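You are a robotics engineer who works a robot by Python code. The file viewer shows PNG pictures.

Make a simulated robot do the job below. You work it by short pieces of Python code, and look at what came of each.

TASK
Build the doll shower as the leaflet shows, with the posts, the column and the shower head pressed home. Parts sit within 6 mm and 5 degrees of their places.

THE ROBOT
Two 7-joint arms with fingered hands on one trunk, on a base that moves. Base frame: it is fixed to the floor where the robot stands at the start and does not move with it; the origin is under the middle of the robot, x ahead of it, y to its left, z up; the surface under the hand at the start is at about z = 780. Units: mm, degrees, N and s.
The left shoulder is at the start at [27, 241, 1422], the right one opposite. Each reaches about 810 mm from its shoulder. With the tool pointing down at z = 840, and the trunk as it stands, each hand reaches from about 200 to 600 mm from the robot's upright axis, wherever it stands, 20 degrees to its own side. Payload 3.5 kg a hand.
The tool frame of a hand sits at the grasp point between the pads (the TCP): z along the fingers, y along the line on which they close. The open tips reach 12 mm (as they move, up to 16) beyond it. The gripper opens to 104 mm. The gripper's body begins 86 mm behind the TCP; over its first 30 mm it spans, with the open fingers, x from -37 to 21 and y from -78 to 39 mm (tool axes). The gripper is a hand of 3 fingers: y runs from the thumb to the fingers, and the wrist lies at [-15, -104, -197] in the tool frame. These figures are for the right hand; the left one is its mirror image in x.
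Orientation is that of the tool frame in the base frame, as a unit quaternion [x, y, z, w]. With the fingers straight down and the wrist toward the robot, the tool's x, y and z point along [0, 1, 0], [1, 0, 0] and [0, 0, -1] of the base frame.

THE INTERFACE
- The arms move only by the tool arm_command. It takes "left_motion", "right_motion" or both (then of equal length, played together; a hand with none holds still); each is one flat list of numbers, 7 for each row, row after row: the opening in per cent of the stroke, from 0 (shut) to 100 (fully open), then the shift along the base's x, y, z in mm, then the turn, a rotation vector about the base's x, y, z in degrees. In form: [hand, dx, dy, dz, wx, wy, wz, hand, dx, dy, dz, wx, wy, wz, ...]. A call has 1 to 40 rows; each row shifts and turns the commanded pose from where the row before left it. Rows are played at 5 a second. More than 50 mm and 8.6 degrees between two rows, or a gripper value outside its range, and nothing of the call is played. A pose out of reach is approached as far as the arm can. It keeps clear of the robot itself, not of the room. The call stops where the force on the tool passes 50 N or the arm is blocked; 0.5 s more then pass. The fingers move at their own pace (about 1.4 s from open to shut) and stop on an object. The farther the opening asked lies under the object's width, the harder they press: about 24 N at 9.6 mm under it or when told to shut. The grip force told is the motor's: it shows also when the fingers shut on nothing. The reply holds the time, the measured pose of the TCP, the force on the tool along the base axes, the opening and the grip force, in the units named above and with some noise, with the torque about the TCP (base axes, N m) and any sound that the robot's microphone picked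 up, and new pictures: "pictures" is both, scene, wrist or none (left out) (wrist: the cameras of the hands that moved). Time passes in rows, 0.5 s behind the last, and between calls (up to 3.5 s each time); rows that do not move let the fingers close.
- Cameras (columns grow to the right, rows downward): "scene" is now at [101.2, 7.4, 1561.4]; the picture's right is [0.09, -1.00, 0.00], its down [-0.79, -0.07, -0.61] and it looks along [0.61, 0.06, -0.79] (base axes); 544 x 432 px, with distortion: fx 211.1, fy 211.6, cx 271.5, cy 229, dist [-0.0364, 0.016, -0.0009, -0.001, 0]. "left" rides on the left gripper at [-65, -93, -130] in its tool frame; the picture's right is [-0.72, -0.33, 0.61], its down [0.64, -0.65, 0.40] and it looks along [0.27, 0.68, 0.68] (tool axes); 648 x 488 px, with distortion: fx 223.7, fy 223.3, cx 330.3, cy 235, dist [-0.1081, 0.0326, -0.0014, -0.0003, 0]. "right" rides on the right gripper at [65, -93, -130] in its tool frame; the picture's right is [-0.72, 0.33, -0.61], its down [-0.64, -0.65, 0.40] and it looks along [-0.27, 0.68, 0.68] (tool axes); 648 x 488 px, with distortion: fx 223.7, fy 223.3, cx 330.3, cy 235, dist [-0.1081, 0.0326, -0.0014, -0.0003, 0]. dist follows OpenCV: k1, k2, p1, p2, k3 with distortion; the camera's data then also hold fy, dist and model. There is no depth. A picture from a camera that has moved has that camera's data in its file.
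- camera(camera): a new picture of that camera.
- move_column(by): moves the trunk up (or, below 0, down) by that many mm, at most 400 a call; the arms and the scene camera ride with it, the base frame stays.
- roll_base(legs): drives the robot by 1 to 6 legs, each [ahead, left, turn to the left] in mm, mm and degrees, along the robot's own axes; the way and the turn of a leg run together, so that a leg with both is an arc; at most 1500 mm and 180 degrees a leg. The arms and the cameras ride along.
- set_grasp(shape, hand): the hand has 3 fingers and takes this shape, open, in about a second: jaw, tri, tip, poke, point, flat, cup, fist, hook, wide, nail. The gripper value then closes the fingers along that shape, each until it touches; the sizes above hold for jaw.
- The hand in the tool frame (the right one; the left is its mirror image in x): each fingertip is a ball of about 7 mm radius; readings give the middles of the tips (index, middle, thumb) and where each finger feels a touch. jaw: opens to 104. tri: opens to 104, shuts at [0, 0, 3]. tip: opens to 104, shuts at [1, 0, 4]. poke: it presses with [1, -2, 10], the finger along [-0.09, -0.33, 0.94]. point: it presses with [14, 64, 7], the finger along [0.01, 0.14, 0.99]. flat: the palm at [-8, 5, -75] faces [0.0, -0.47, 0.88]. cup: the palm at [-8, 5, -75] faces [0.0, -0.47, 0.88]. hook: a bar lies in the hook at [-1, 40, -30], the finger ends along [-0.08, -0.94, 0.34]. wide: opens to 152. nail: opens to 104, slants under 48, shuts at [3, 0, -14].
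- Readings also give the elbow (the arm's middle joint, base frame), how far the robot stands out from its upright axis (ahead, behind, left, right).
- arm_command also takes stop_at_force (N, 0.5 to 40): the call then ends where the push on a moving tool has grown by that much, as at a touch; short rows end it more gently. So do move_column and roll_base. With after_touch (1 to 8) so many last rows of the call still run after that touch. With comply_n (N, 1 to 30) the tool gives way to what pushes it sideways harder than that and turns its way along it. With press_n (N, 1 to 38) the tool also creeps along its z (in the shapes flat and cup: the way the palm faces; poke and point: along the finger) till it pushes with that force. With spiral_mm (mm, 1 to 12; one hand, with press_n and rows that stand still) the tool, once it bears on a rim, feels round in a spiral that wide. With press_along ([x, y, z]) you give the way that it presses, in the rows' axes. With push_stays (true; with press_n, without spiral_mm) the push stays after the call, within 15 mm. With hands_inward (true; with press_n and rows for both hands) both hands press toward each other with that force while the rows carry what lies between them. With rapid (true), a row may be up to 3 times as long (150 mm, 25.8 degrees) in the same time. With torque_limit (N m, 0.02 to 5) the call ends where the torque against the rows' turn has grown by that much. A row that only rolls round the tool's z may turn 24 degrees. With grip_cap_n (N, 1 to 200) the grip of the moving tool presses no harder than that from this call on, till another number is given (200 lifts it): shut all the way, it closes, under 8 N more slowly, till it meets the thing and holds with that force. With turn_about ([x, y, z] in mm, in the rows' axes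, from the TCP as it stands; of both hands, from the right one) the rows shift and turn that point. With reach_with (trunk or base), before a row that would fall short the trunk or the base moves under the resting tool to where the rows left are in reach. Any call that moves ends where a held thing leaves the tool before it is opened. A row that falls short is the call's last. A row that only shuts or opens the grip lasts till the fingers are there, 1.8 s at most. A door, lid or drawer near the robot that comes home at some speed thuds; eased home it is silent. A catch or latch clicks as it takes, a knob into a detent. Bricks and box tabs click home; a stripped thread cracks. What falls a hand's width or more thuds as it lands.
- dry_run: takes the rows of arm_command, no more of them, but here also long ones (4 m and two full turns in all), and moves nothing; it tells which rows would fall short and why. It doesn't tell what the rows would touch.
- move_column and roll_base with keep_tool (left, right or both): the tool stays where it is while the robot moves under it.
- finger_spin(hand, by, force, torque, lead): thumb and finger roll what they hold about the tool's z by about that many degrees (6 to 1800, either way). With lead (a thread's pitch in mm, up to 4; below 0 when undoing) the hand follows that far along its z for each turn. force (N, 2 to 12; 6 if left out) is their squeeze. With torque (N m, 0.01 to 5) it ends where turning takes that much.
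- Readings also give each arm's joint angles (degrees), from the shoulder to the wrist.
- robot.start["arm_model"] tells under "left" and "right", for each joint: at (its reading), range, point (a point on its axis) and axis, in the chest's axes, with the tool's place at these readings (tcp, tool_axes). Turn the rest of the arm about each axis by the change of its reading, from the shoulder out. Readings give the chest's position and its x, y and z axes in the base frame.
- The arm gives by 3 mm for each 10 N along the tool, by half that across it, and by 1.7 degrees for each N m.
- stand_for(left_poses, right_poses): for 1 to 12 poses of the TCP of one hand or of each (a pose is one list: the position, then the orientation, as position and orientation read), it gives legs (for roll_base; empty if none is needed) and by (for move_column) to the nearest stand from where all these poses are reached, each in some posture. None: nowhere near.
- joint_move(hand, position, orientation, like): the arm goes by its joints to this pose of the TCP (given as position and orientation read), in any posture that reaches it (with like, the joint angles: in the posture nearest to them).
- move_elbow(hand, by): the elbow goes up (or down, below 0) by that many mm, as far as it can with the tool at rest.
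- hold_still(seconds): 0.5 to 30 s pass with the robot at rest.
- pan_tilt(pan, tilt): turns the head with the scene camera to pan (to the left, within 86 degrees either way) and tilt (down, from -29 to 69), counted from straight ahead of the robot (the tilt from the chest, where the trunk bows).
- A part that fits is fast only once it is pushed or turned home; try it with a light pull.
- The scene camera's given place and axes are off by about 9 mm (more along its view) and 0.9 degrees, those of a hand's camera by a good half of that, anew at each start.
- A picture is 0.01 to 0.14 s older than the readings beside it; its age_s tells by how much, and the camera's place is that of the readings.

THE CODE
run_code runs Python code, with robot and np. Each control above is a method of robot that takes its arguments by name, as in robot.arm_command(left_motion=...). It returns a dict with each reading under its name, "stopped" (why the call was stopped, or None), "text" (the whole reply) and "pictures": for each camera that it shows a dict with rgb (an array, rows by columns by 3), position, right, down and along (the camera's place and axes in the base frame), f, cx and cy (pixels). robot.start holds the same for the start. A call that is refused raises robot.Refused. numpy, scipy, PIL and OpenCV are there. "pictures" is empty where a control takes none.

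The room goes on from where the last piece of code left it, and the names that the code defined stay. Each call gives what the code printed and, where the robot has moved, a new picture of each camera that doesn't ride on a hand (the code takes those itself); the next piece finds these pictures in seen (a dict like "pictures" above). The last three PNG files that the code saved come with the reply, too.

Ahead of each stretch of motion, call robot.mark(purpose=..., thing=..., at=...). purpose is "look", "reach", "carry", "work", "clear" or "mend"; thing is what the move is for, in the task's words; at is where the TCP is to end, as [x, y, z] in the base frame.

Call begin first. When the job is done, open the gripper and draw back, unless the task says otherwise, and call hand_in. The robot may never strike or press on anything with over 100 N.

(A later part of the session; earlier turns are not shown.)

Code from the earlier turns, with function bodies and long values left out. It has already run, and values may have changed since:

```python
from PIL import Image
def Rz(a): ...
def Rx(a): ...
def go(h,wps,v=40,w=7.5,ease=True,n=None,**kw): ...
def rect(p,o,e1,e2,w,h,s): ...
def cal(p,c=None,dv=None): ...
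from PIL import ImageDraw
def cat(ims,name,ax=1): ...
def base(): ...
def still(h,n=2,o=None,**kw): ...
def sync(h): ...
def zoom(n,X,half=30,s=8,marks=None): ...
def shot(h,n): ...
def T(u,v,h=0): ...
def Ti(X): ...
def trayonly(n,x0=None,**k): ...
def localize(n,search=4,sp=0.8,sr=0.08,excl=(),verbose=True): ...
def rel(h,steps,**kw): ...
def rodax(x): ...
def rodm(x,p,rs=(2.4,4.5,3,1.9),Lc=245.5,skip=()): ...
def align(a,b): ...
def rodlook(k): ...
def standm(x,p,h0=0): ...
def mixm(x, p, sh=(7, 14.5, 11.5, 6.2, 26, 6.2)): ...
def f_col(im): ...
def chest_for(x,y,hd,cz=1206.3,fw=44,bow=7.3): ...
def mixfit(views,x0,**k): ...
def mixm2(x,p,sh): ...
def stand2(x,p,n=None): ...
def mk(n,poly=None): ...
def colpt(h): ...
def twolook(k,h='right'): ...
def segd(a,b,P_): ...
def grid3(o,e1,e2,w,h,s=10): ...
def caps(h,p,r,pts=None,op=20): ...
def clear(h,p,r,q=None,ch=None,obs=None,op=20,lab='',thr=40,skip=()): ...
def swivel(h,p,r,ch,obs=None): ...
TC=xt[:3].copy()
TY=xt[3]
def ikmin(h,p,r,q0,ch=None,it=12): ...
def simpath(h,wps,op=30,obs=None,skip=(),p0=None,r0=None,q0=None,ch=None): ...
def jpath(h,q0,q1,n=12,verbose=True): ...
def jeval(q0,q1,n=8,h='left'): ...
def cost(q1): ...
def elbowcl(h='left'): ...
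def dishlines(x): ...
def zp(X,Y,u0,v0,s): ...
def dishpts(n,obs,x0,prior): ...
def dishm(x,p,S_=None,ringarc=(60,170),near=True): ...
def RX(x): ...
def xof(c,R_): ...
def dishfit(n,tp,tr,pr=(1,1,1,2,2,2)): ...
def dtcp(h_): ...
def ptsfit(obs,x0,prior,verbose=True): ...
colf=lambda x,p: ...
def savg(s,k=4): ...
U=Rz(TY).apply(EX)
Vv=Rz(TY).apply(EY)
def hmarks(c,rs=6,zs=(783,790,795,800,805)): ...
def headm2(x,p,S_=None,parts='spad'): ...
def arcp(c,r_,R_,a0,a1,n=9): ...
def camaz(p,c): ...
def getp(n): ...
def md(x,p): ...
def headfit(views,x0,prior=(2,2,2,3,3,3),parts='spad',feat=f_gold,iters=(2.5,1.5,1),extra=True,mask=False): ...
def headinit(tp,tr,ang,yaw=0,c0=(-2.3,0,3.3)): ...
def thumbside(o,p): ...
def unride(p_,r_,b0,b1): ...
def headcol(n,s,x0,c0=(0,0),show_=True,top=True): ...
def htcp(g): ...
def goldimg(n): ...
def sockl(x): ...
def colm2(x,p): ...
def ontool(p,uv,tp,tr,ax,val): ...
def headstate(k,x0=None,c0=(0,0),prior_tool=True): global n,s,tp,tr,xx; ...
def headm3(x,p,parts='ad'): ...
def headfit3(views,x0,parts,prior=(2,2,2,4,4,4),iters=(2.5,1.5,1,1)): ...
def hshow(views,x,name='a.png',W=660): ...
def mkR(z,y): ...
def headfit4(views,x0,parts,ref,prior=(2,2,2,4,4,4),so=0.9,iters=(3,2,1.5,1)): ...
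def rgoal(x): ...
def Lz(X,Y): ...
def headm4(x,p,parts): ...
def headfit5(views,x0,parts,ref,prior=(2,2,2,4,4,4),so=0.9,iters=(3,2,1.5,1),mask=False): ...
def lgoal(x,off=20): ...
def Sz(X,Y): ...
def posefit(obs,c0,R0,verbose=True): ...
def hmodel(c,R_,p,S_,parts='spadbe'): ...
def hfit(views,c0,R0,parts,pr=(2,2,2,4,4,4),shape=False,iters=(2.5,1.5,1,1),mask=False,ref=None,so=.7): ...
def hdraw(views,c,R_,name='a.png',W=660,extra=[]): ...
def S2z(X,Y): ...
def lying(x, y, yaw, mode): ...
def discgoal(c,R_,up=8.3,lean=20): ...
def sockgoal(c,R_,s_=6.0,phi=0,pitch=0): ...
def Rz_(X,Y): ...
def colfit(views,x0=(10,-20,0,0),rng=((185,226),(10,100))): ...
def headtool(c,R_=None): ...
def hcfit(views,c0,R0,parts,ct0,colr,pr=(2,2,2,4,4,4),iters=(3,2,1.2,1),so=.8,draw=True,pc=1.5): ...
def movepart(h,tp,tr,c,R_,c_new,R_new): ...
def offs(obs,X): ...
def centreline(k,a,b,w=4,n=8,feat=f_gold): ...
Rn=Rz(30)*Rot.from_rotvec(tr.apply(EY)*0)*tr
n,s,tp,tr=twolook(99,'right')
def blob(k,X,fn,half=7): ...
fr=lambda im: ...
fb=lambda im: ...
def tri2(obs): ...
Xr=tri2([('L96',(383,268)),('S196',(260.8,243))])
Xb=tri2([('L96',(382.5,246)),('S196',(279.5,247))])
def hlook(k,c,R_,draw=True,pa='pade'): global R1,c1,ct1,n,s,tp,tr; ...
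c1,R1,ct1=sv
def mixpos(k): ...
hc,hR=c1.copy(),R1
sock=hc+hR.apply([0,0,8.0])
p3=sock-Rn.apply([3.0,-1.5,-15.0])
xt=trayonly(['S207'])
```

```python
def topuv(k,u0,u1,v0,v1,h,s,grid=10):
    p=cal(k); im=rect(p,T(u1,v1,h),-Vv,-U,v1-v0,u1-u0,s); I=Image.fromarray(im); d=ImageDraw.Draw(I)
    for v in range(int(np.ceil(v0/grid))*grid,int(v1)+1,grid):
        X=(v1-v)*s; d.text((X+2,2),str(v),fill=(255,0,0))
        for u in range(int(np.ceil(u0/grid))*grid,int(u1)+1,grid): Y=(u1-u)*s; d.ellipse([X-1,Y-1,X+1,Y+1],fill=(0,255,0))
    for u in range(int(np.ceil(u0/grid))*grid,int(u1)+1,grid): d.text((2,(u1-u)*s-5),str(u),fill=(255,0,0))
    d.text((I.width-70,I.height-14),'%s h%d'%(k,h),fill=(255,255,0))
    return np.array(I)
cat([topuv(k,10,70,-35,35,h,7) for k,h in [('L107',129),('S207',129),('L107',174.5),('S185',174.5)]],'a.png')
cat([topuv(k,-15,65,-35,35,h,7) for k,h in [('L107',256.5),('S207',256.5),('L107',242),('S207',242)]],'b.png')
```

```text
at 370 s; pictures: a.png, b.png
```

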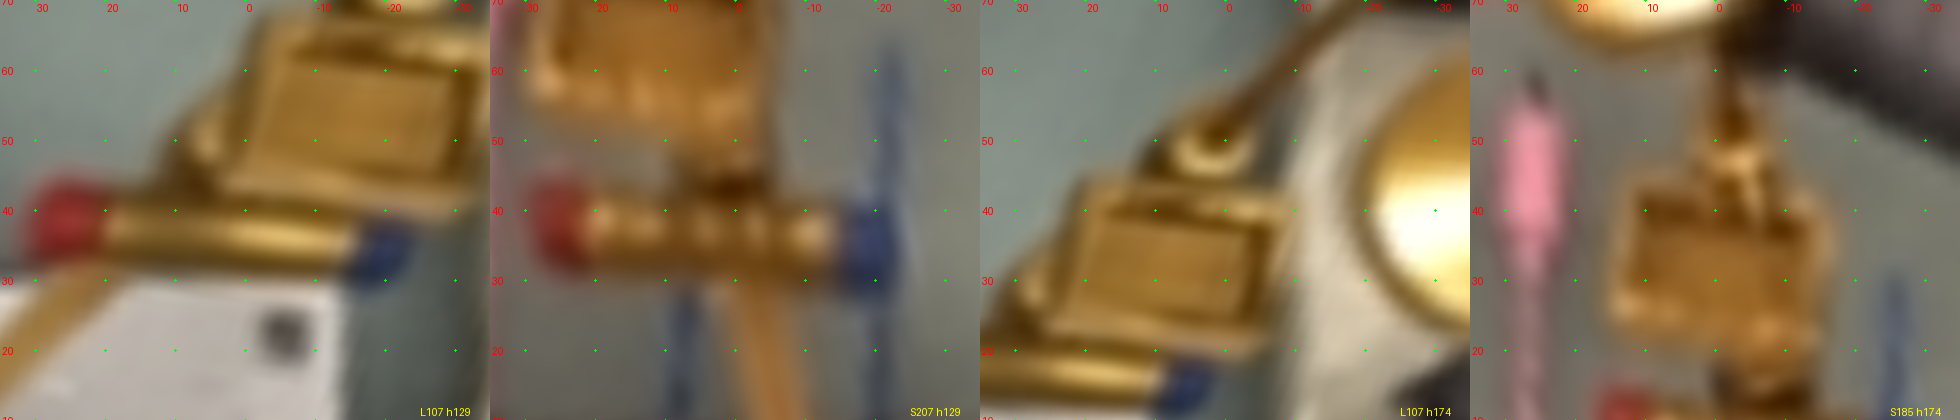

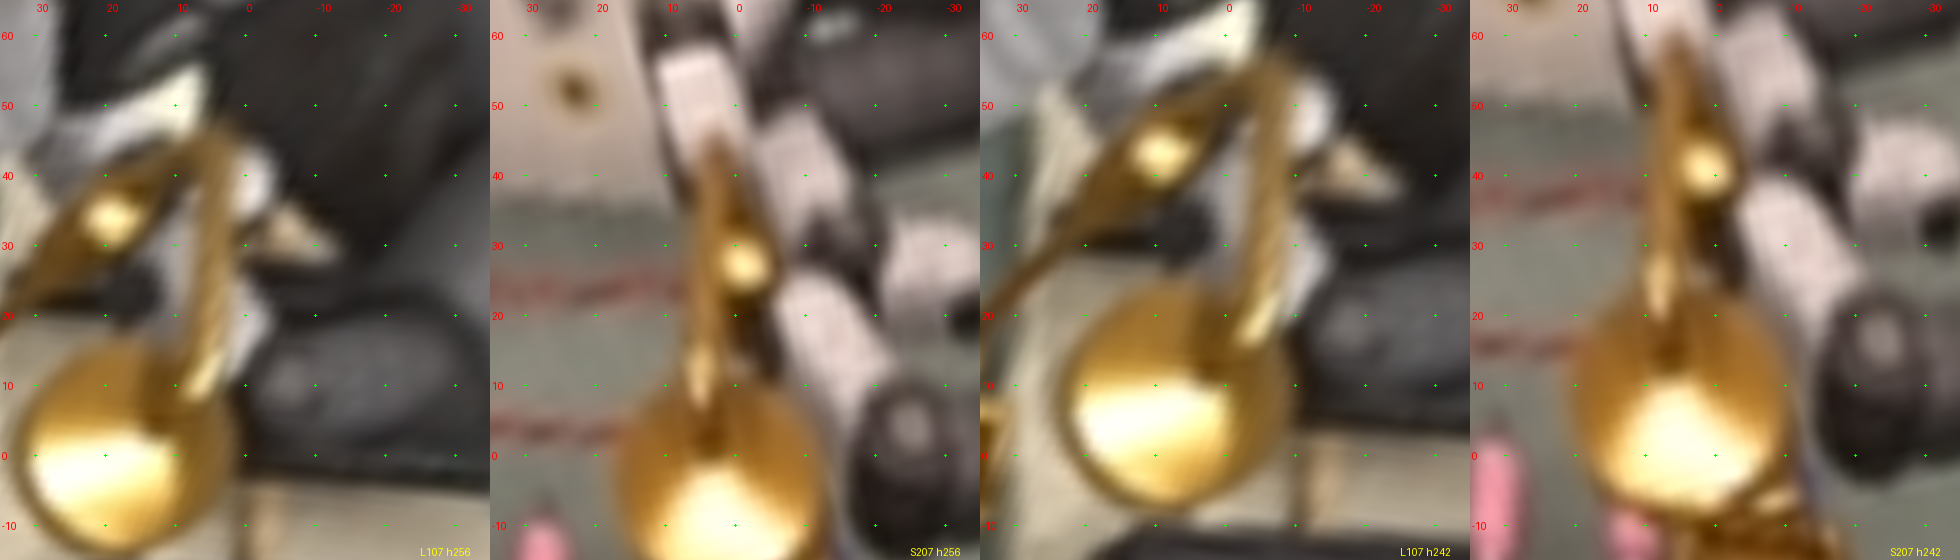

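```python
hc,hR=c1.copy(),R1
d=tr.apply(np.array([1.88,-3.53,-9.78])-np.array([3.0,-1.7,-15.4])); print(d)
r=rel('right',[tuple(d/2)]*2)
hlook(108,hc,hR,pa='spadeb',draw=False); print('socket in tool',tr.inv().apply(c1+R1.apply([0,0,8])-tp), mixpos(108))
```

```text
[-4.63  3.84 -0.06]
t 370.8 stopped None
right [ 596.5  446.  1035.6] rv [97.55 28.59 23.64] F [-0.5, -0.4, 0.4] M [0.01, -0.04, 0.0] w 20.1 gf 0.0 J [26.9, 21.8, -35.9, 101.0, 114.3, -32.3, 18.2]
loc R108 121 med 0.08 [ 0.97 -0.51 -1.12  0.01  0.03  0.04] sd [0.28 0.23 0.16]
loc S208 374 med 0.09 [-0.06  0.27 -0.02  0.03 -0.01  0.01] sd [0.21 0.22 0.12]
fit [ 602.2   432.61 1026.05    0.31   -0.07   -0.09   -0.08   -0.23   -0.26    0.03   -0.95   -1.18   -1.03   -0.89] sd [0.07 0.29 0.09 0.42 0.19 0.32 3.06 2.53 0.34 0.4  0.56 0.5  0.32 0.6 ] n 205 med 0.18
socket-top [-4.51  3.5  -8.26] axis [-0.01 -0.03  1.  ] yaw -178.38341178768
head [ 602.2   432.61 1026.05] tool [ 595.54  447.04 1034.9 ] socket in tool [ -5.77  -2.15 -17.12]
socket in tool [  2.12  -2.39 -15.81] (array([ 35.39,   2.51, 128.82]), np.float64(83.7))
at 371 s; pictures: scene
```

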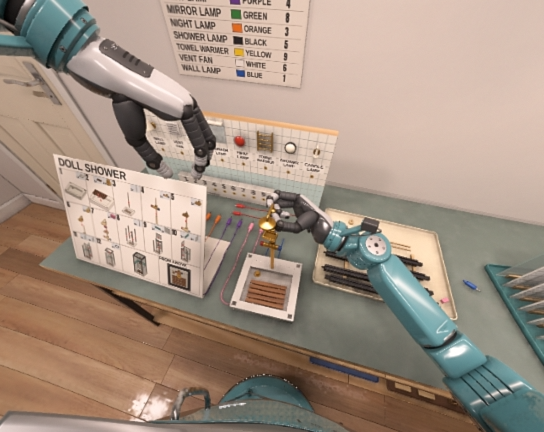

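```python
hc,hR=c1.copy(),R1; ct1=np.array([602.0,432.5,1034.3])
robot.mark(purpose='work',thing='shower head',at=list(map(float,tp+[0,0,3])))
r=still('right',1,o=0,grip_cap_n=12)
r=rel('right',[(0,0,1.0)]*4+[(0,0,0)]*3); print(r.get('heard'),r.get('right_mean force'))
hlook(109,hc+[0,0,1],hR); print('socket in tool',tr.inv().apply(c1+R1.apply([0,0,8])-tp), mixpos(109))
```

```text
t 372.3 stopped None
right [ 596.4  446.  1035.9] rv [97.66 28.5  23.74] F [-1.2, 0.2, 1.2] M [0.0, -0.01, 0.0] w 6.4 gf 11.9 J [26.9, 21.8, -35.9, 101.0, 114.3, -32.3, 18.2]
  touch right [[3.7, 4.3, -16.7], None, [2.5, -7.0, -18.3]] tips [[4.0, 8.9, -14.2], [-9.7, -2.6, -52.6], [2.0, -12.1, -15.9]]
t 374.2 stopped None
right [ 594.4  446.  1039.4] rv [97.66 28.5  23.74] F [-0.3, 0.3, -2.6] M [0.04, 0.0, 0.02] w 0.2 gf 12.2 J [27.1, 22.0, -36.0, 101.5, 114.1, -32.1, 18.8]
  touch right [[5.0, 0.2, -17.4], [-7.9, 0.7, -31.6], [3.7, -4.9, -18.3]] tips [[6.0, 3.2, -14.8], [-8.6, -2.6, -58.3], [3.8, -8.0, -15.7]]
None [-0.06, 0.22, -3.94]
loc R109 122 med 0.08 [ 0.85 -1.03 -0.59  0.03  0.08  0.08] sd [0.28 0.23 0.16]
loc S209 372 med 0.09 [-0.02  0.27 -0.01  0.02 -0.01  0.01] sd [0.21 0.22 0.12]
fit [ 605.44  426.2  1026.41    2.66    5.23   -5.42   -1.32   -2.36    1.      0.02   -0.11    0.06   -1.2    -0.12] sd [0.22 0.67 0.14 0.55 0.33 0.38 3.   2.62 0.41 0.59 0.58 0.53 0.51 0.6 ] n 146 med 0.16
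socket-top [ 4.76 -3.93 -7.89] axis [ 0.07 -0.08  0.99] yaw 176.28000389890892
head [ 605.44  426.2  1026.41] tool [ 595.2   446.72 1038.44] socket in tool [ -7.55  -2.41 -24.65]
socket in tool [  0.43  -2.28 -24.03] (array([ 38.49,  -2.18, 128.97]), np.float64(82.7))
at 374 s; pictures: scene, a.png
```

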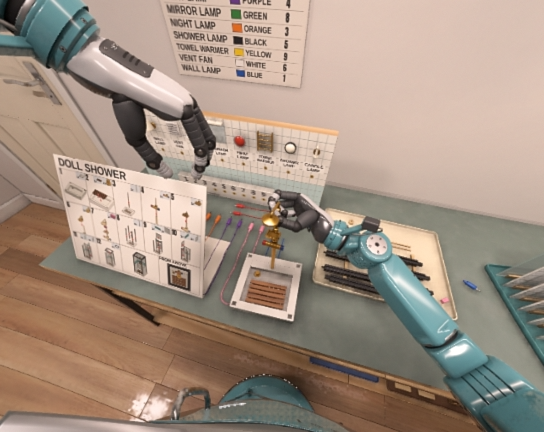

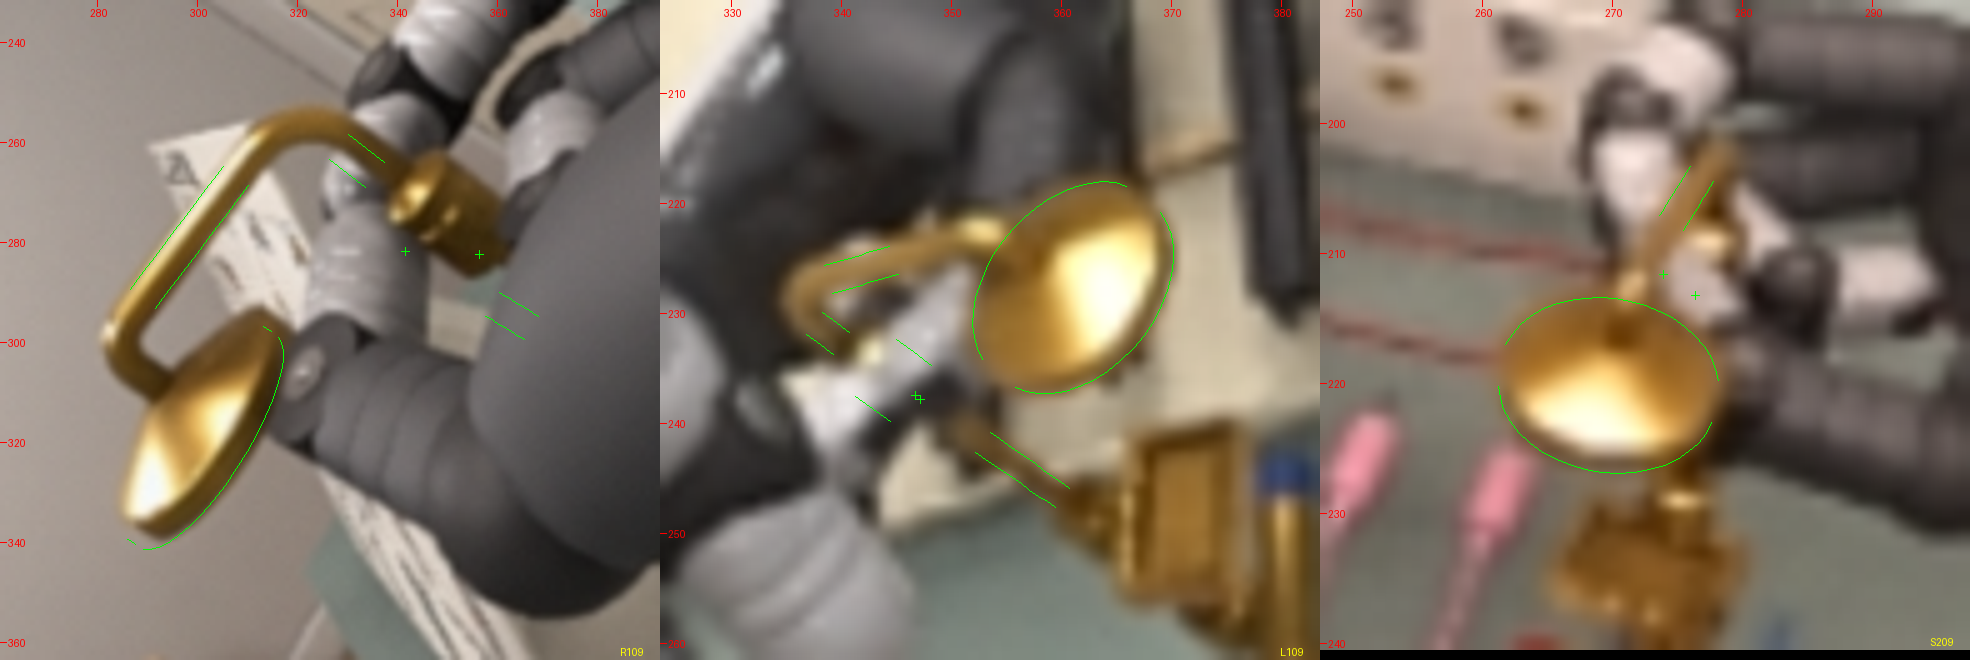

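```python
robot.mark(purpose='clear',thing='shower head',at=list(map(float,tp-[0,0,3])))
r=rel('right',[(0,0,-1.5)]*2)
r=still('right',1,o=20); print(r.get('heard'))
hlook(110,hc,hR,pa='spadeb'); print('socket in tool',tr.inv().apply(c1+R1.apply([0,0,8])-tp), mixpos(110))
```

```text
t 375.1 stopped None
right [ 595.5  445.1 1036.1] rv [97.66 28.5  23.74] F [-1.2, -0.2, 0.0] M [0.0, 0.01, 0.0] w 0.2 gf 8.2 J [26.9, 21.9, -35.9, 101.2, 114.1, -32.3, 18.4]
  touch right [None, [-3.9, 0.7, -33.0], None] tips [[4.7, 1.9, -13.6], [-8.6, -2.6, -58.3], [2.2, -6.3, -15.6]]
t 376.2 stopped None
right [ 595.7  445.1 1036.4] rv [97.66 28.5  23.74] F [-0.2, -0.7, 0.1] M [-0.02, -0.02, 0.0] w 21.4 gf 0.0 J [26.8, 21.8, -35.8, 101.1, 114.2, -32.3, 18.3]
None
loc R110 120 med 0.09 [-0.42 -0.22  0.21 -0.02  0.03  0.12] sd [0.28 0.23 0.16]
loc S210 374 med 0.09 [ 0.02  0.18 -0.06  0.02 -0.01  0.01] sd [0.21 0.22 0.12]
fit [ 603.89  430.84 1026.38   -1.11    1.32   -8.63    2.85    1.66   -0.38   -0.28   -0.99   -1.21   -0.13   -0.68] sd [0.06 0.36 0.1  0.43 0.19 0.31 0.12 0.42 0.36 0.42 0.58 0.51 0.35 0.6 ] n 210 med 0.18
socket-top [ 0.36 -0.96 -7.92] axis [ 0.01 -0.02  1.  ] yaw 172.99039078798057
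head [ 603.89  430.84 1026.38] tool [ 595.36  446.58 1035.39] socket in tool [ -5.53  -1.29 -19.22]
socket in tool [  2.35  -1.31 -17.87] (array([ 36.54,   1.67, 128.38]), np.float64(82.6))
at 376 s; pictures: scene, a.png
```

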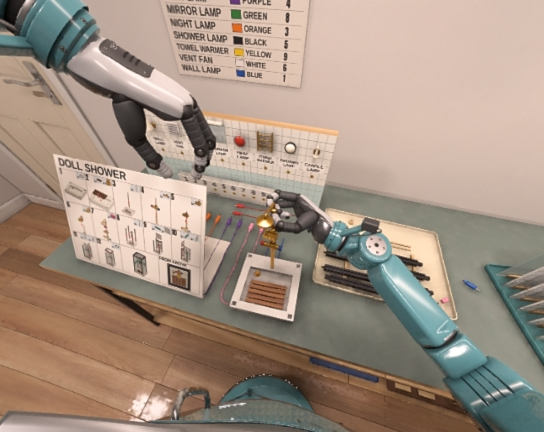

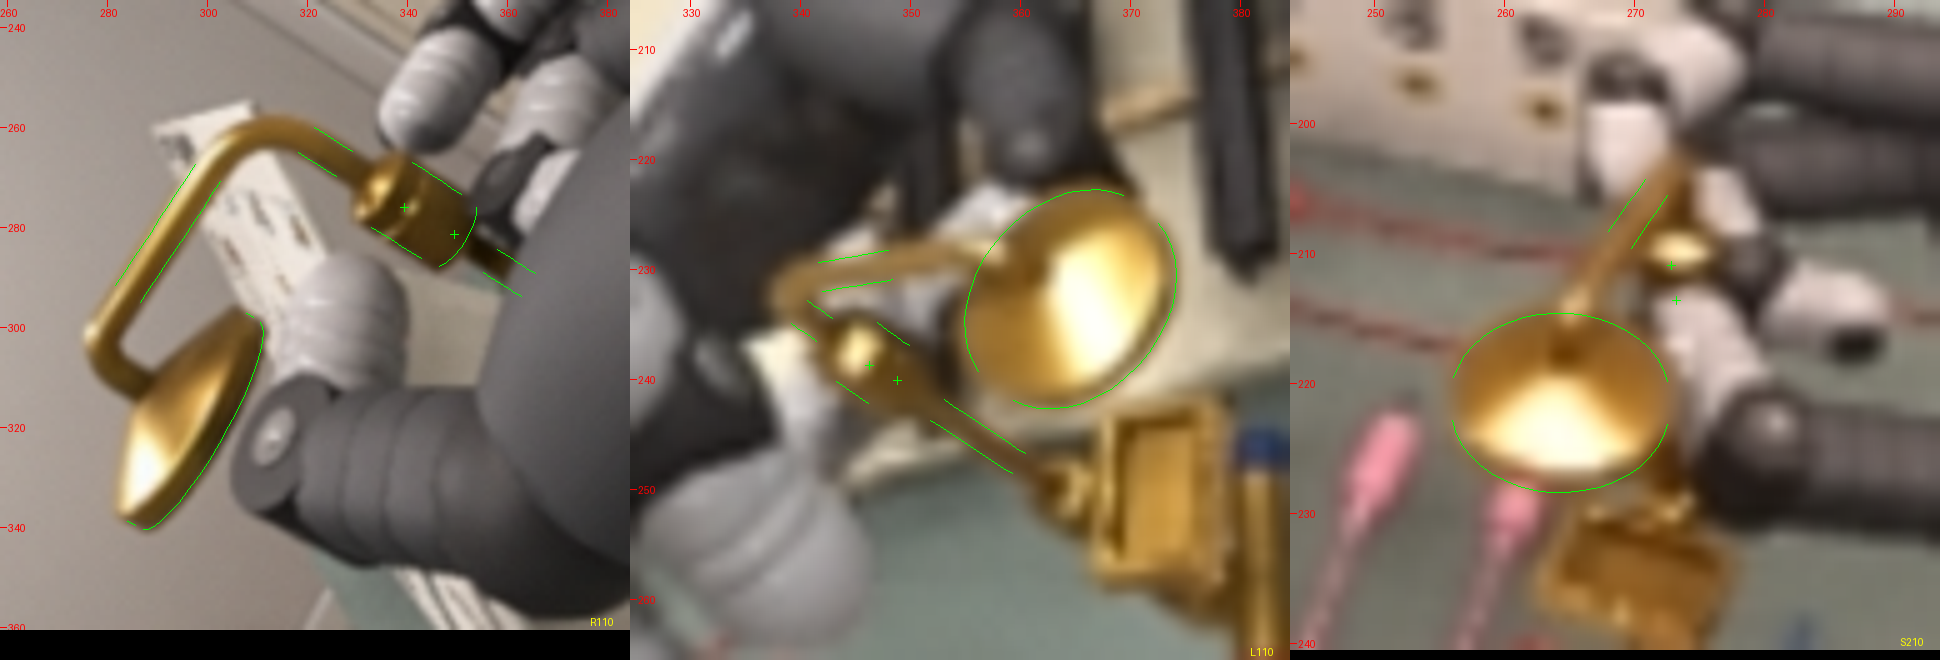

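```python
hc,hR=c1.copy(),R1
Rn2=Rz(-18)*tr; print(Rn2.as_matrix())
sock=hc+hR.apply([0,0,8.5]); p3=sock-Rn2.apply([3.0,-2.0,-11.0]); print(p3-tp)
robot.mark(purpose='mend',thing='shower head',at=list(map(float,p3)))
pm=sock-(Rz(-4)*tr).apply([3.0,-2.0,-11.5])
r=go('right',[(pm,Rz(-4)*tr,18),(p3,Rn2,17)],v=5,w=5)
hlook(111,hc,hR,pa='spadeb'); print('socket in tool',tr.inv().apply(c1+R1.apply([0,0,8.5])-tp), mixpos(111))
```

```text
[[ 0.05  0.97 -0.25]
 [-0.18  0.25  0.95]
 [ 0.98 -0.    0.19]]
[ 7.66 -4.37 -1.41]
t 378.0 stopped None
right [ 603.5  441.4 1035.4] rv [100.28  12.6   10.57] F [-0.2, -0.4, 0.2] M [0.03, -0.02, 0.03] w 18.0 gf 0.0 J [35.0, 35.5, -60.1, 112.6, 104.6, 9.3, 32.4]
loc R111 140 med 0.07 [ 1.78 -0.51  0.1  -0.09  0.01 -0.  ] sd [0.17 0.26 0.11]
loc S211 375 med 0.09 [-0.07  0.29 -0.02  0.03 -0.01  0.01] sd [0.2  0.22 0.12]
fit [ 603.93  431.25 1026.     -0.08    0.29    0.28    0.37    0.23   -0.57   -0.58   -0.76   -1.03   -0.51   -0.84] sd [0.12 0.3  0.09 0.39 0.15 0.31 0.16 0.38 0.37 0.43 0.57 0.5  0.35 0.6 ] n 200 med 0.17
socket-top [ 0.02 -0.78 -8.3 ] axis [ 0.01 -0.01  1.  ] yaw 173.26813761799878
head [ 603.93  431.25 1026.  ] tool [ 602.86  442.09 1034.07] socket in tool [ -5.88  -1.68 -12.1 ]
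socket in tool [  2.49  -1.6  -10.63] (array([ 36.48,   1.78, 128.8 ]), np.float64(82.0))
at 378 s; pictures: scene, a.png
```

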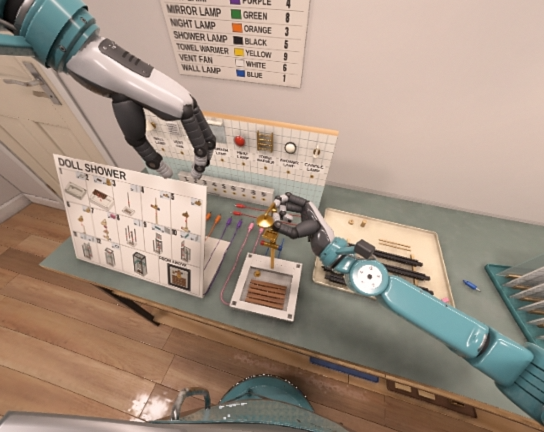

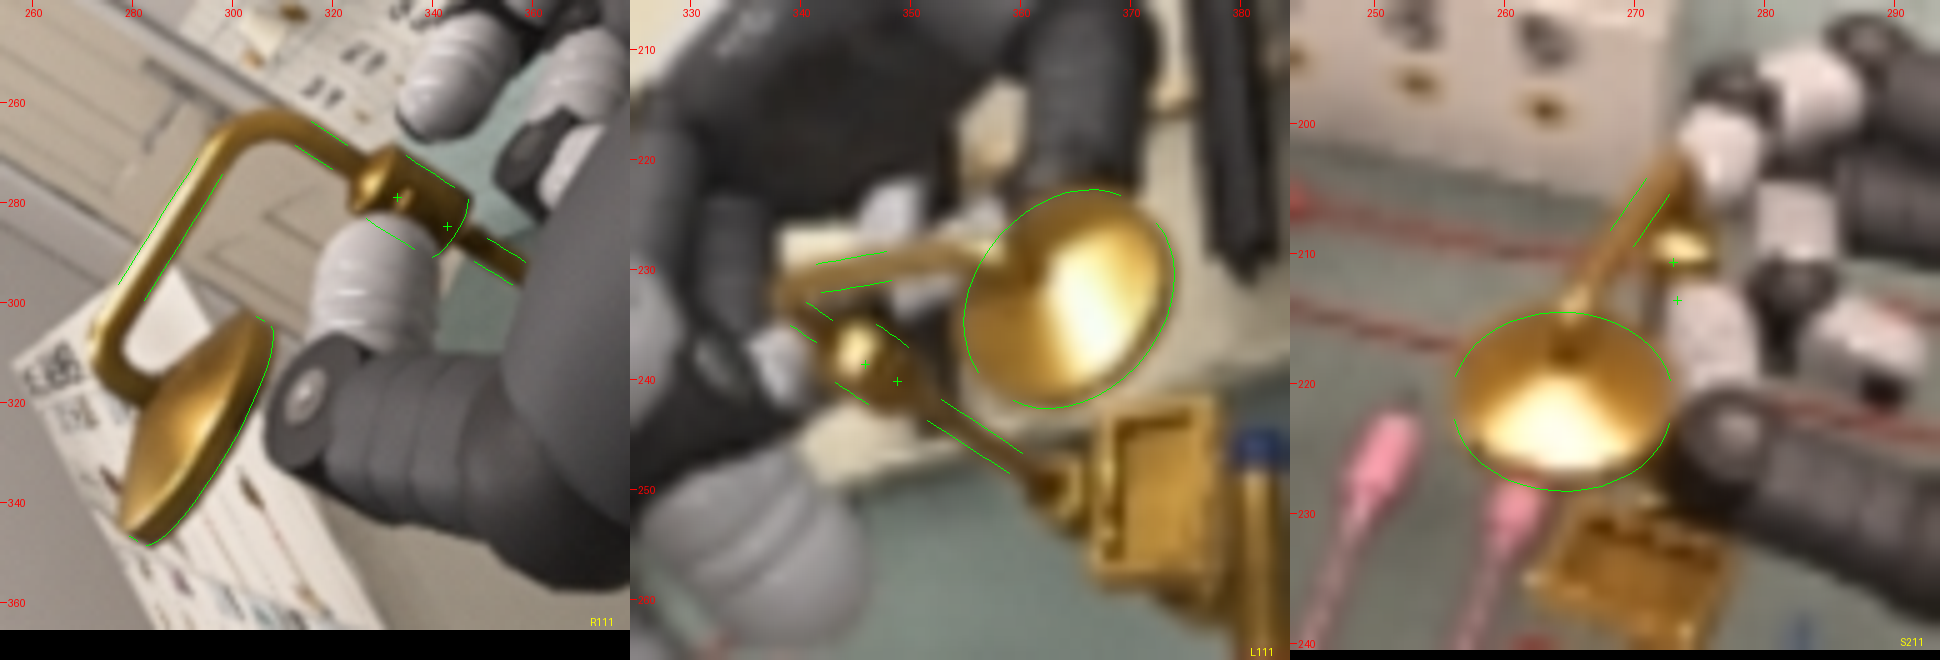

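```python
hc,hR=c1.copy(),R1
r=still('right',1,o=0,grip_cap_n=10)
r=rel('right',[(0,0,1.0)]*5+[(0,0,0)]*3); print(r.get('heard'),r.get('right_mean force'))
hlook(112,hc+[0,0,2],hR); print('socket in tool',tr.inv().apply(c1+R1.apply([0,0,8.5])-tp), mixpos(112))
```

```text
t 379.3 stopped None
right [ 603.6  441.5 1035.2] rv [100.33  12.61  10.66] F [0.4, -0.7, 0.3] M [-0.01, 0.02, -0.02] w 7.3 gf 10.3 J [35.0, 35.5, -60.0, 112.5, 104.6, 9.2, 32.4]
  touch right [[-0.2, 3.2, -10.6], None, [1.5, -6.0, -11.5]] tips [[3.9, 8.4, -14.0], [-9.2, -3.6, -51.4], [2.8, -13.1, -16.4]]
t 381.1 stopped None
right [ 602.9  442.2 1038.2] rv [100.33  12.61  10.66] F [0.2, -0.4, -6.3] M [0.04, 0.01, -0.01] w 6.0 gf 10.0 J [36.6, 36.2, -61.5, 113.2, 107.2, 10.4, 30.9]
  touch right [[0.0, 4.7, -8.9], None, [1.1, -7.2, -11.1]] tips [[3.0, 9.1, -12.7], [-8.7, -3.0, -58.3], [0.9, -12.1, -15.6]]
None [0.11, 0.07, -6.39]
loc R112 140 med 0.08 [ 1.3  -0.29 -0.04 -0.09  0.04  0.07] sd [0.16 0.26 0.11]
loc S212 377 med 0.1 [-0.06  0.21  0.03  0.02 -0.01  0.01] sd [0.2  0.22 0.12]
fit [ 604.77  431.74 1028.4    -0.06   -1.7     3.74    0.98    0.09   -0.6    -0.53   -0.8    -1.11   -0.64   -0.89] sd [0.14 0.39 0.12 0.44 0.22 0.32 0.17 0.4  0.35 0.46 0.57 0.5  0.38 0.6 ] n 197 med 0.2
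socket-top [-0.11 -0.39 -5.9 ] axis [-0.02 -0.01  1.  ] yaw 177.01108002479103
head [ 604.77  431.74 1028.4 ] tool [ 603.41  442.12 1037.87] socket in tool [ -7.33  -1.29 -12.  ]
socket in tool [  1.02  -1.46 -10.45] (array([ 36.72,   2.08, 129.06]), np.float64(82.6))
at 381 s; pictures: scene, a.png
```

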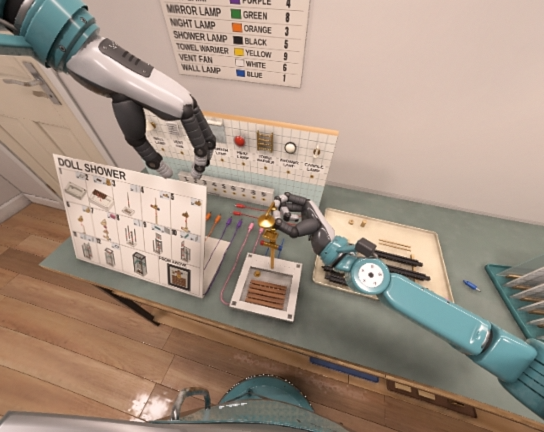

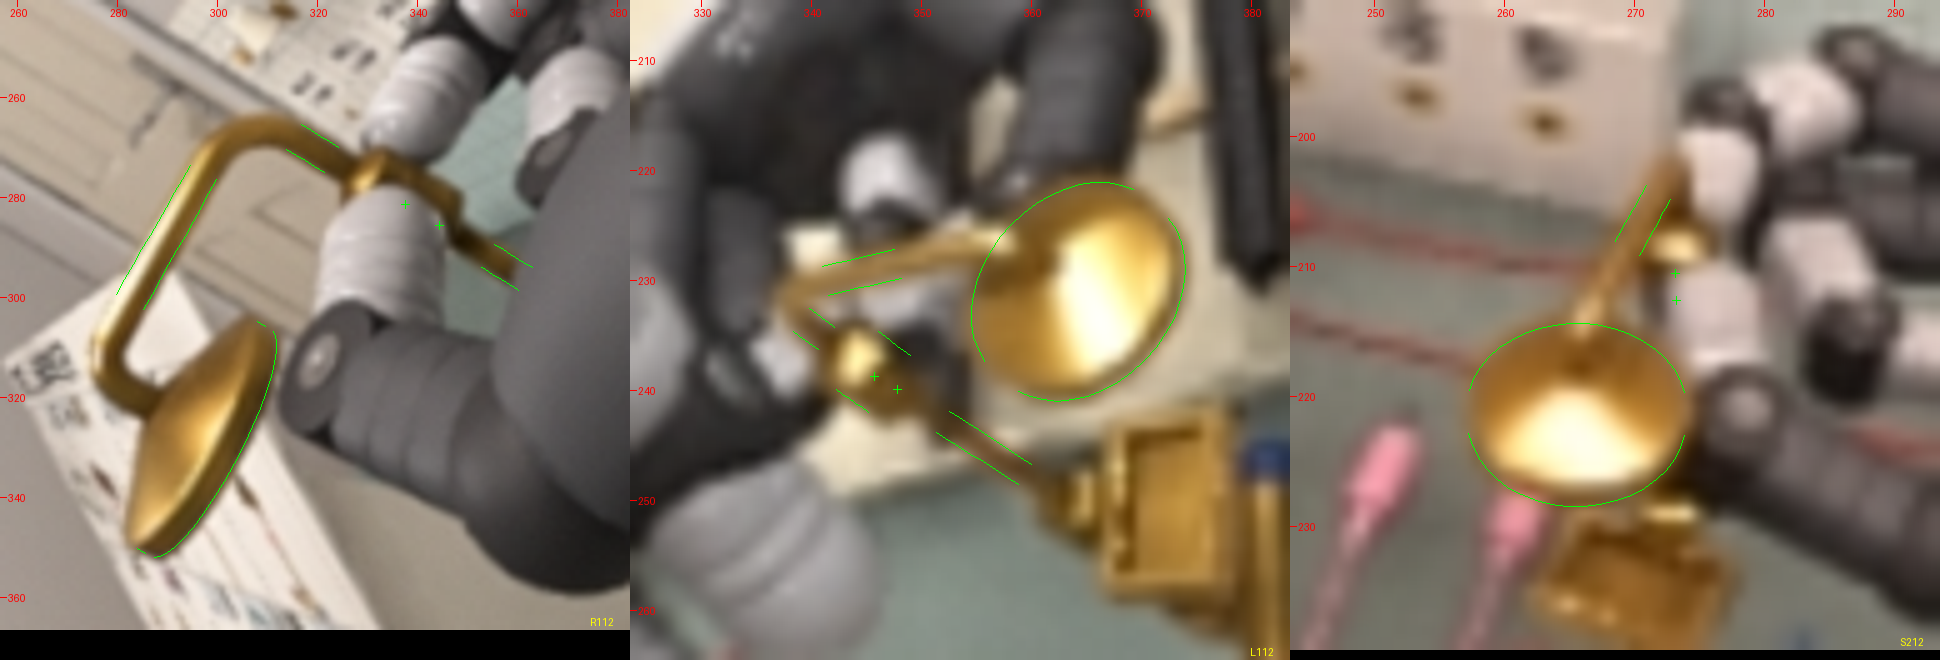

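```python
hc,hR=c1.copy(),R1
r=rel('right',[(-0.3,0,-1.0,0,0,1.9)]*5+[(0,0,0)]*3,turn_about=list(map(float,hc-tp))); print(r.get('heard'),r.get('right_mean force'))
hlook(113,hc+[-1,0,-1.5],Rz(5)*hR); print('socket in tool',tr.inv().apply(c1+R1.apply([0,0,8.5])-tp), mixpos(113))
```

```text
t 382.8 stopped None
right [ 599.7  440.7 1036.7] rv [99.38 20.84 17.68] F [0.3, -0.1, 3.8] M [-0.06, -0.02, 0.01] w 5.6 gf 9.8 J [24.6, 25.4, -39.2, 107.1, 110.5, -19.0, 20.7]
  touch right [[0.3, 3.8, -8.9], None, [3.5, -7.0, -11.3]] tips [[3.0, 9.1, -12.7], [-8.7, -3.0, -58.3], [2.8, -12.1, -15.1]]
None [-0.13, 0.14, 3.99]
loc R113 145 med 0.09 [ 1.29 -1.12  0.75 -0.    0.08  0.07] sd [0.17 0.23 0.12]
loc S213 378 med 0.08 [-0.12  0.26  0.01  0.03 -0.01  0.01] sd [0.21 0.22 0.12]
fit [ 602.45  430.2  1027.53   -3.66    1.18    3.68   -3.02   -1.01    0.32   -0.35    0.01   -0.2     0.22    0.26] sd [0.19 0.55 0.2  0.52 0.46 0.35 0.14 0.61 0.39 0.55 0.58 0.5  0.52 0.6 ] n 170 med 0.14
socket-top [ 0.58 -0.91 -6.77] axis [0.   0.05 1.  ] yaw -174.29652157033007
head [ 602.45  430.2  1027.53] tool [ 600.24  441.64 1036.14] socket in tool [ -6.3   -2.68 -12.77]
socket in tool [  1.97  -2.44 -10.8 ] (array([ 35.45,   1.7 , 128.98]), np.float64(83.5))
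at 383 s; pictures: scene, a.png
```

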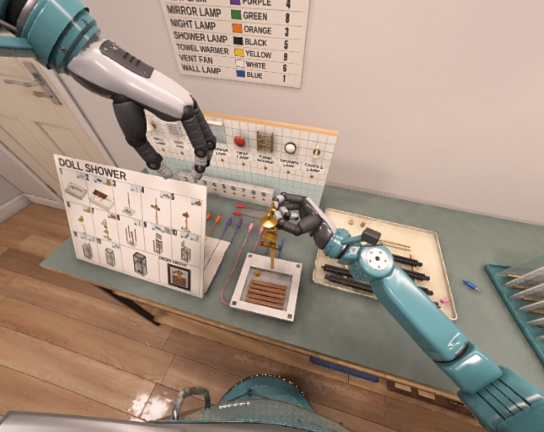

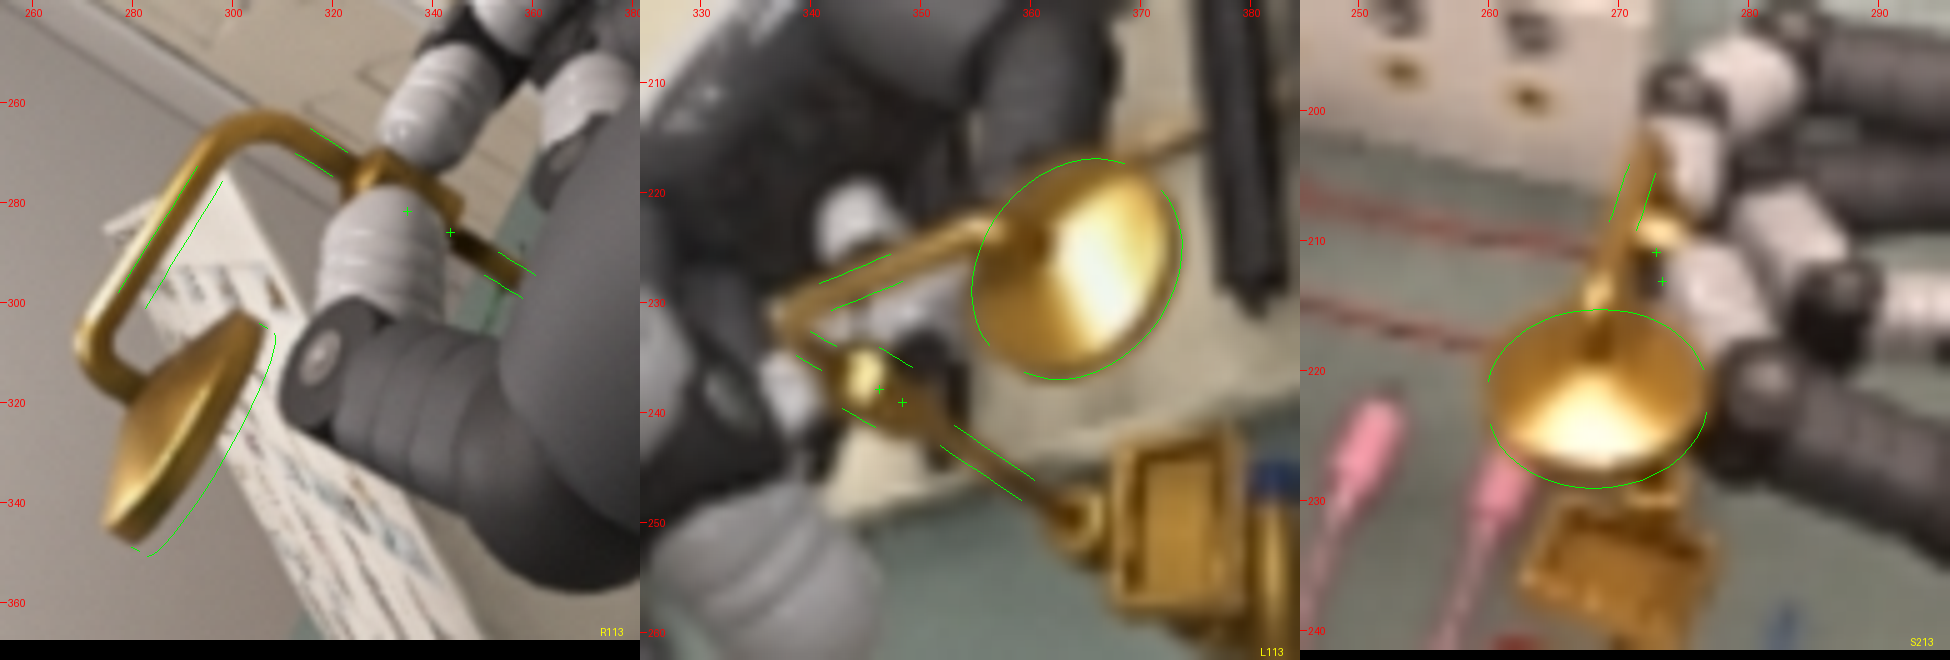

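```python
robot.mark(purpose='mend',thing='shower head',at=list(map(float,tp+[0,0,13])))
r=rel('right',[(0,0,1.0)]*2+[(0,0,0)]*2,grip_cap_n=13); print(r.get('heard'),r.get('right_mean force'))
hlook(114,np.array([602.3,431,1028.3]),Rx(1)*Rz(-175)); print('socket in tool',tr.inv().apply(c1+R1.apply([0,0,8.5])-tp), mixpos(114))
```

```text
t 383.7 stopped None
right [ 599.6  440.6 1036.5] rv [99.15 20.83 17.67] F [0.4, -0.2, 1.1] M [0.01, 0.01, -0.01] w 5.5 gf 13.5 J [24.7, 25.7, -39.5, 107.2, 110.3, -18.7, 21.1]
  touch right [[0.9, 4.0, -8.6], None, [2.3, -6.6, -10.6]] tips [[4.0, 9.2, -13.2], [-8.7, -3.0, -58.3], [2.8, -12.1, -15.1]]
None [0.44, 0.05, 1.23]
loc R114 146 med 0.08 [ 0.08  0.16 -0.7  -0.04  0.04  0.06] sd [0.17 0.23 0.12]
loc S214 378 med 0.09 [-0.13  0.21 -0.05  0.03 -0.    0.01] sd [0.2  0.22 0.12]
fit [ 602.31  431.43 1028.92   -2.42    1.      0.82    0.09    1.04   -0.71   -0.6    -0.34   -1.19   -0.81   -0.92] sd [0.13 0.4  0.11 0.39 0.25 0.33 0.11 0.44 0.35 0.46 0.57 0.51 0.38 0.6 ] n 194 med 0.17
socket-top [ 0.35 -0.72 -5.38] axis [0.02 0.02 1.  ] yaw -174.20493512999323
head [ 602.31  431.43 1028.92] tool [ 600.18  441.58 1035.85] socket in tool [ -4.91  -2.21 -11.25]
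socket in tool [ 3.41 -1.96 -9.54] (array([ 35.35,   1.78, 129.13]), np.float64(83.0))
at 384 s; pictures: scene, a.png
```

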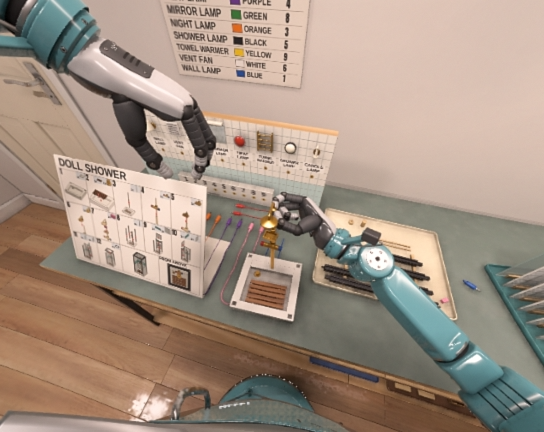

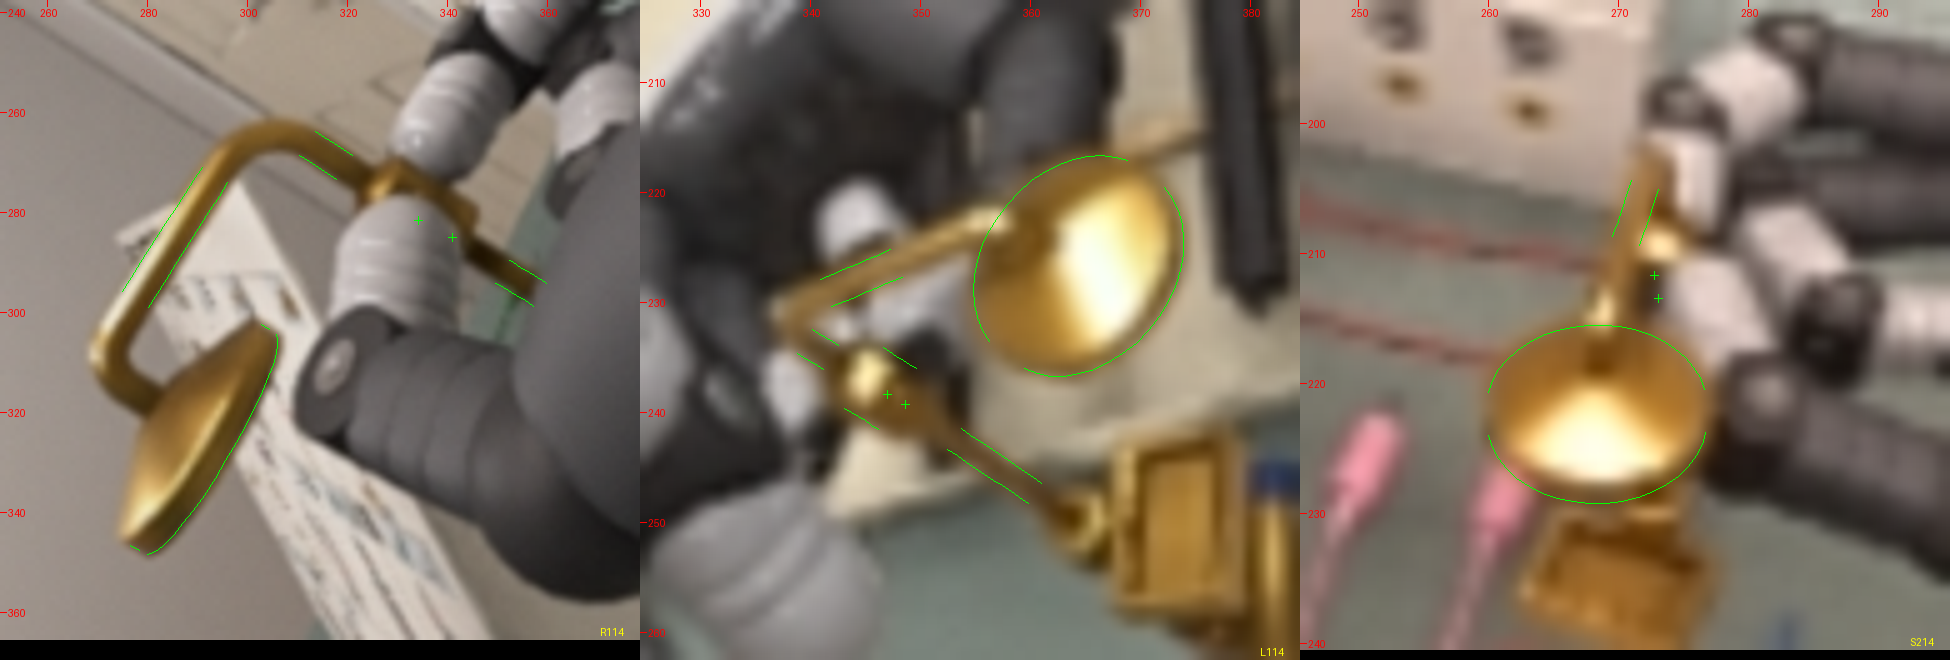

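```python
hc,hR=c1.copy(),R1
r=rel('right',[(0,0,1.5)]*8+[(0,0,0)]*2); print(r.get('heard'),r.get('right_mean force'))
n,s,tp,tr=twolook(115,'right'); shot('left','L115'); localize('L115')
c1,R1,ct1,x1=hcfit([n,'L115',s],hc+[0,0,10.5],hR,{n:'pade','L115':'spad',s:'ad'},ct1,{n:(-12,-3),'L115':(-40,-3)},pr=(2,2,3,5,5,5),iters=(4,3,2,1.2,1),pc=3)
print(c1,ct1,tp,'socket in tool',tr.inv().apply(c1+R1.apply([0,0,8.5])-tp), mixpos(115))
cat([zoom(n,ct1+[0,0,12],half=36,s=9),zoom('L115',ct1+[0,0,12],half=22,s=15),zoom(s,ct1+[0,0,5],half=20,s=16)],'b.png')
```

```text
t 385.8 stopped None
right [ 600.   441.1 1048.7] rv [99.22 20.85 17.59] F [-0.5, -0.1, -0.5] M [0.01, -0.01, 0.02] w 5.4 gf 13.2 J [27.1, 27.6, -41.7, 109.0, 108.3, -16.1, 25.7]
  !! heard: pop
  touch right [[2.4, 4.0, -8.5], None, [3.1, -7.3, -9.3]] tips [[4.0, 9.2, -13.2], [-8.7, -3.0, -58.3], [2.8, -12.1, -15.1]]
pop [0.09, -0.33, -0.12]
loc R115 141 med 0.09 [ 2.28 -0.49 -0.22 -0.1   0.11  0.03] sd [0.19 0.24 0.12]
loc S215 378 med 0.09 [-0.1   0.14 -0.02  0.02 -0.01  0.01] sd [0.2  0.22 0.12]
loc L115 203 med 0.19 [ 0.37  0.47  0.48 -0.01  0.01 -0.01] sd [0.21 0.24 0.13]
fit [ 601.51  432.17 1040.22    1.03    1.73    0.75   -0.45    0.43   -0.95   -0.56   -0.22   -0.9    -1.03   -1.1 ] sd [0.12 0.37 0.11 0.35 0.25 0.32 0.11 0.42 0.36 0.46 0.53 0.5  0.36 0.59] n 198 med 0.16
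socket-top [ 0.01 -0.42  5.92] axis [0.05 0.01 1.  ] yaw -173.41685601324153
[ 601.51  432.17 1040.22] [ 601.51  432.58 1034.3 ] [ 599.6   442.14 1047.57] socket in tool [ 3.   -1.9  -9.61] (array([ 35.22,   1.86, 128.55]), np.float64(82.7))
at 386 s; pictures: scene, a.png, b.png
```

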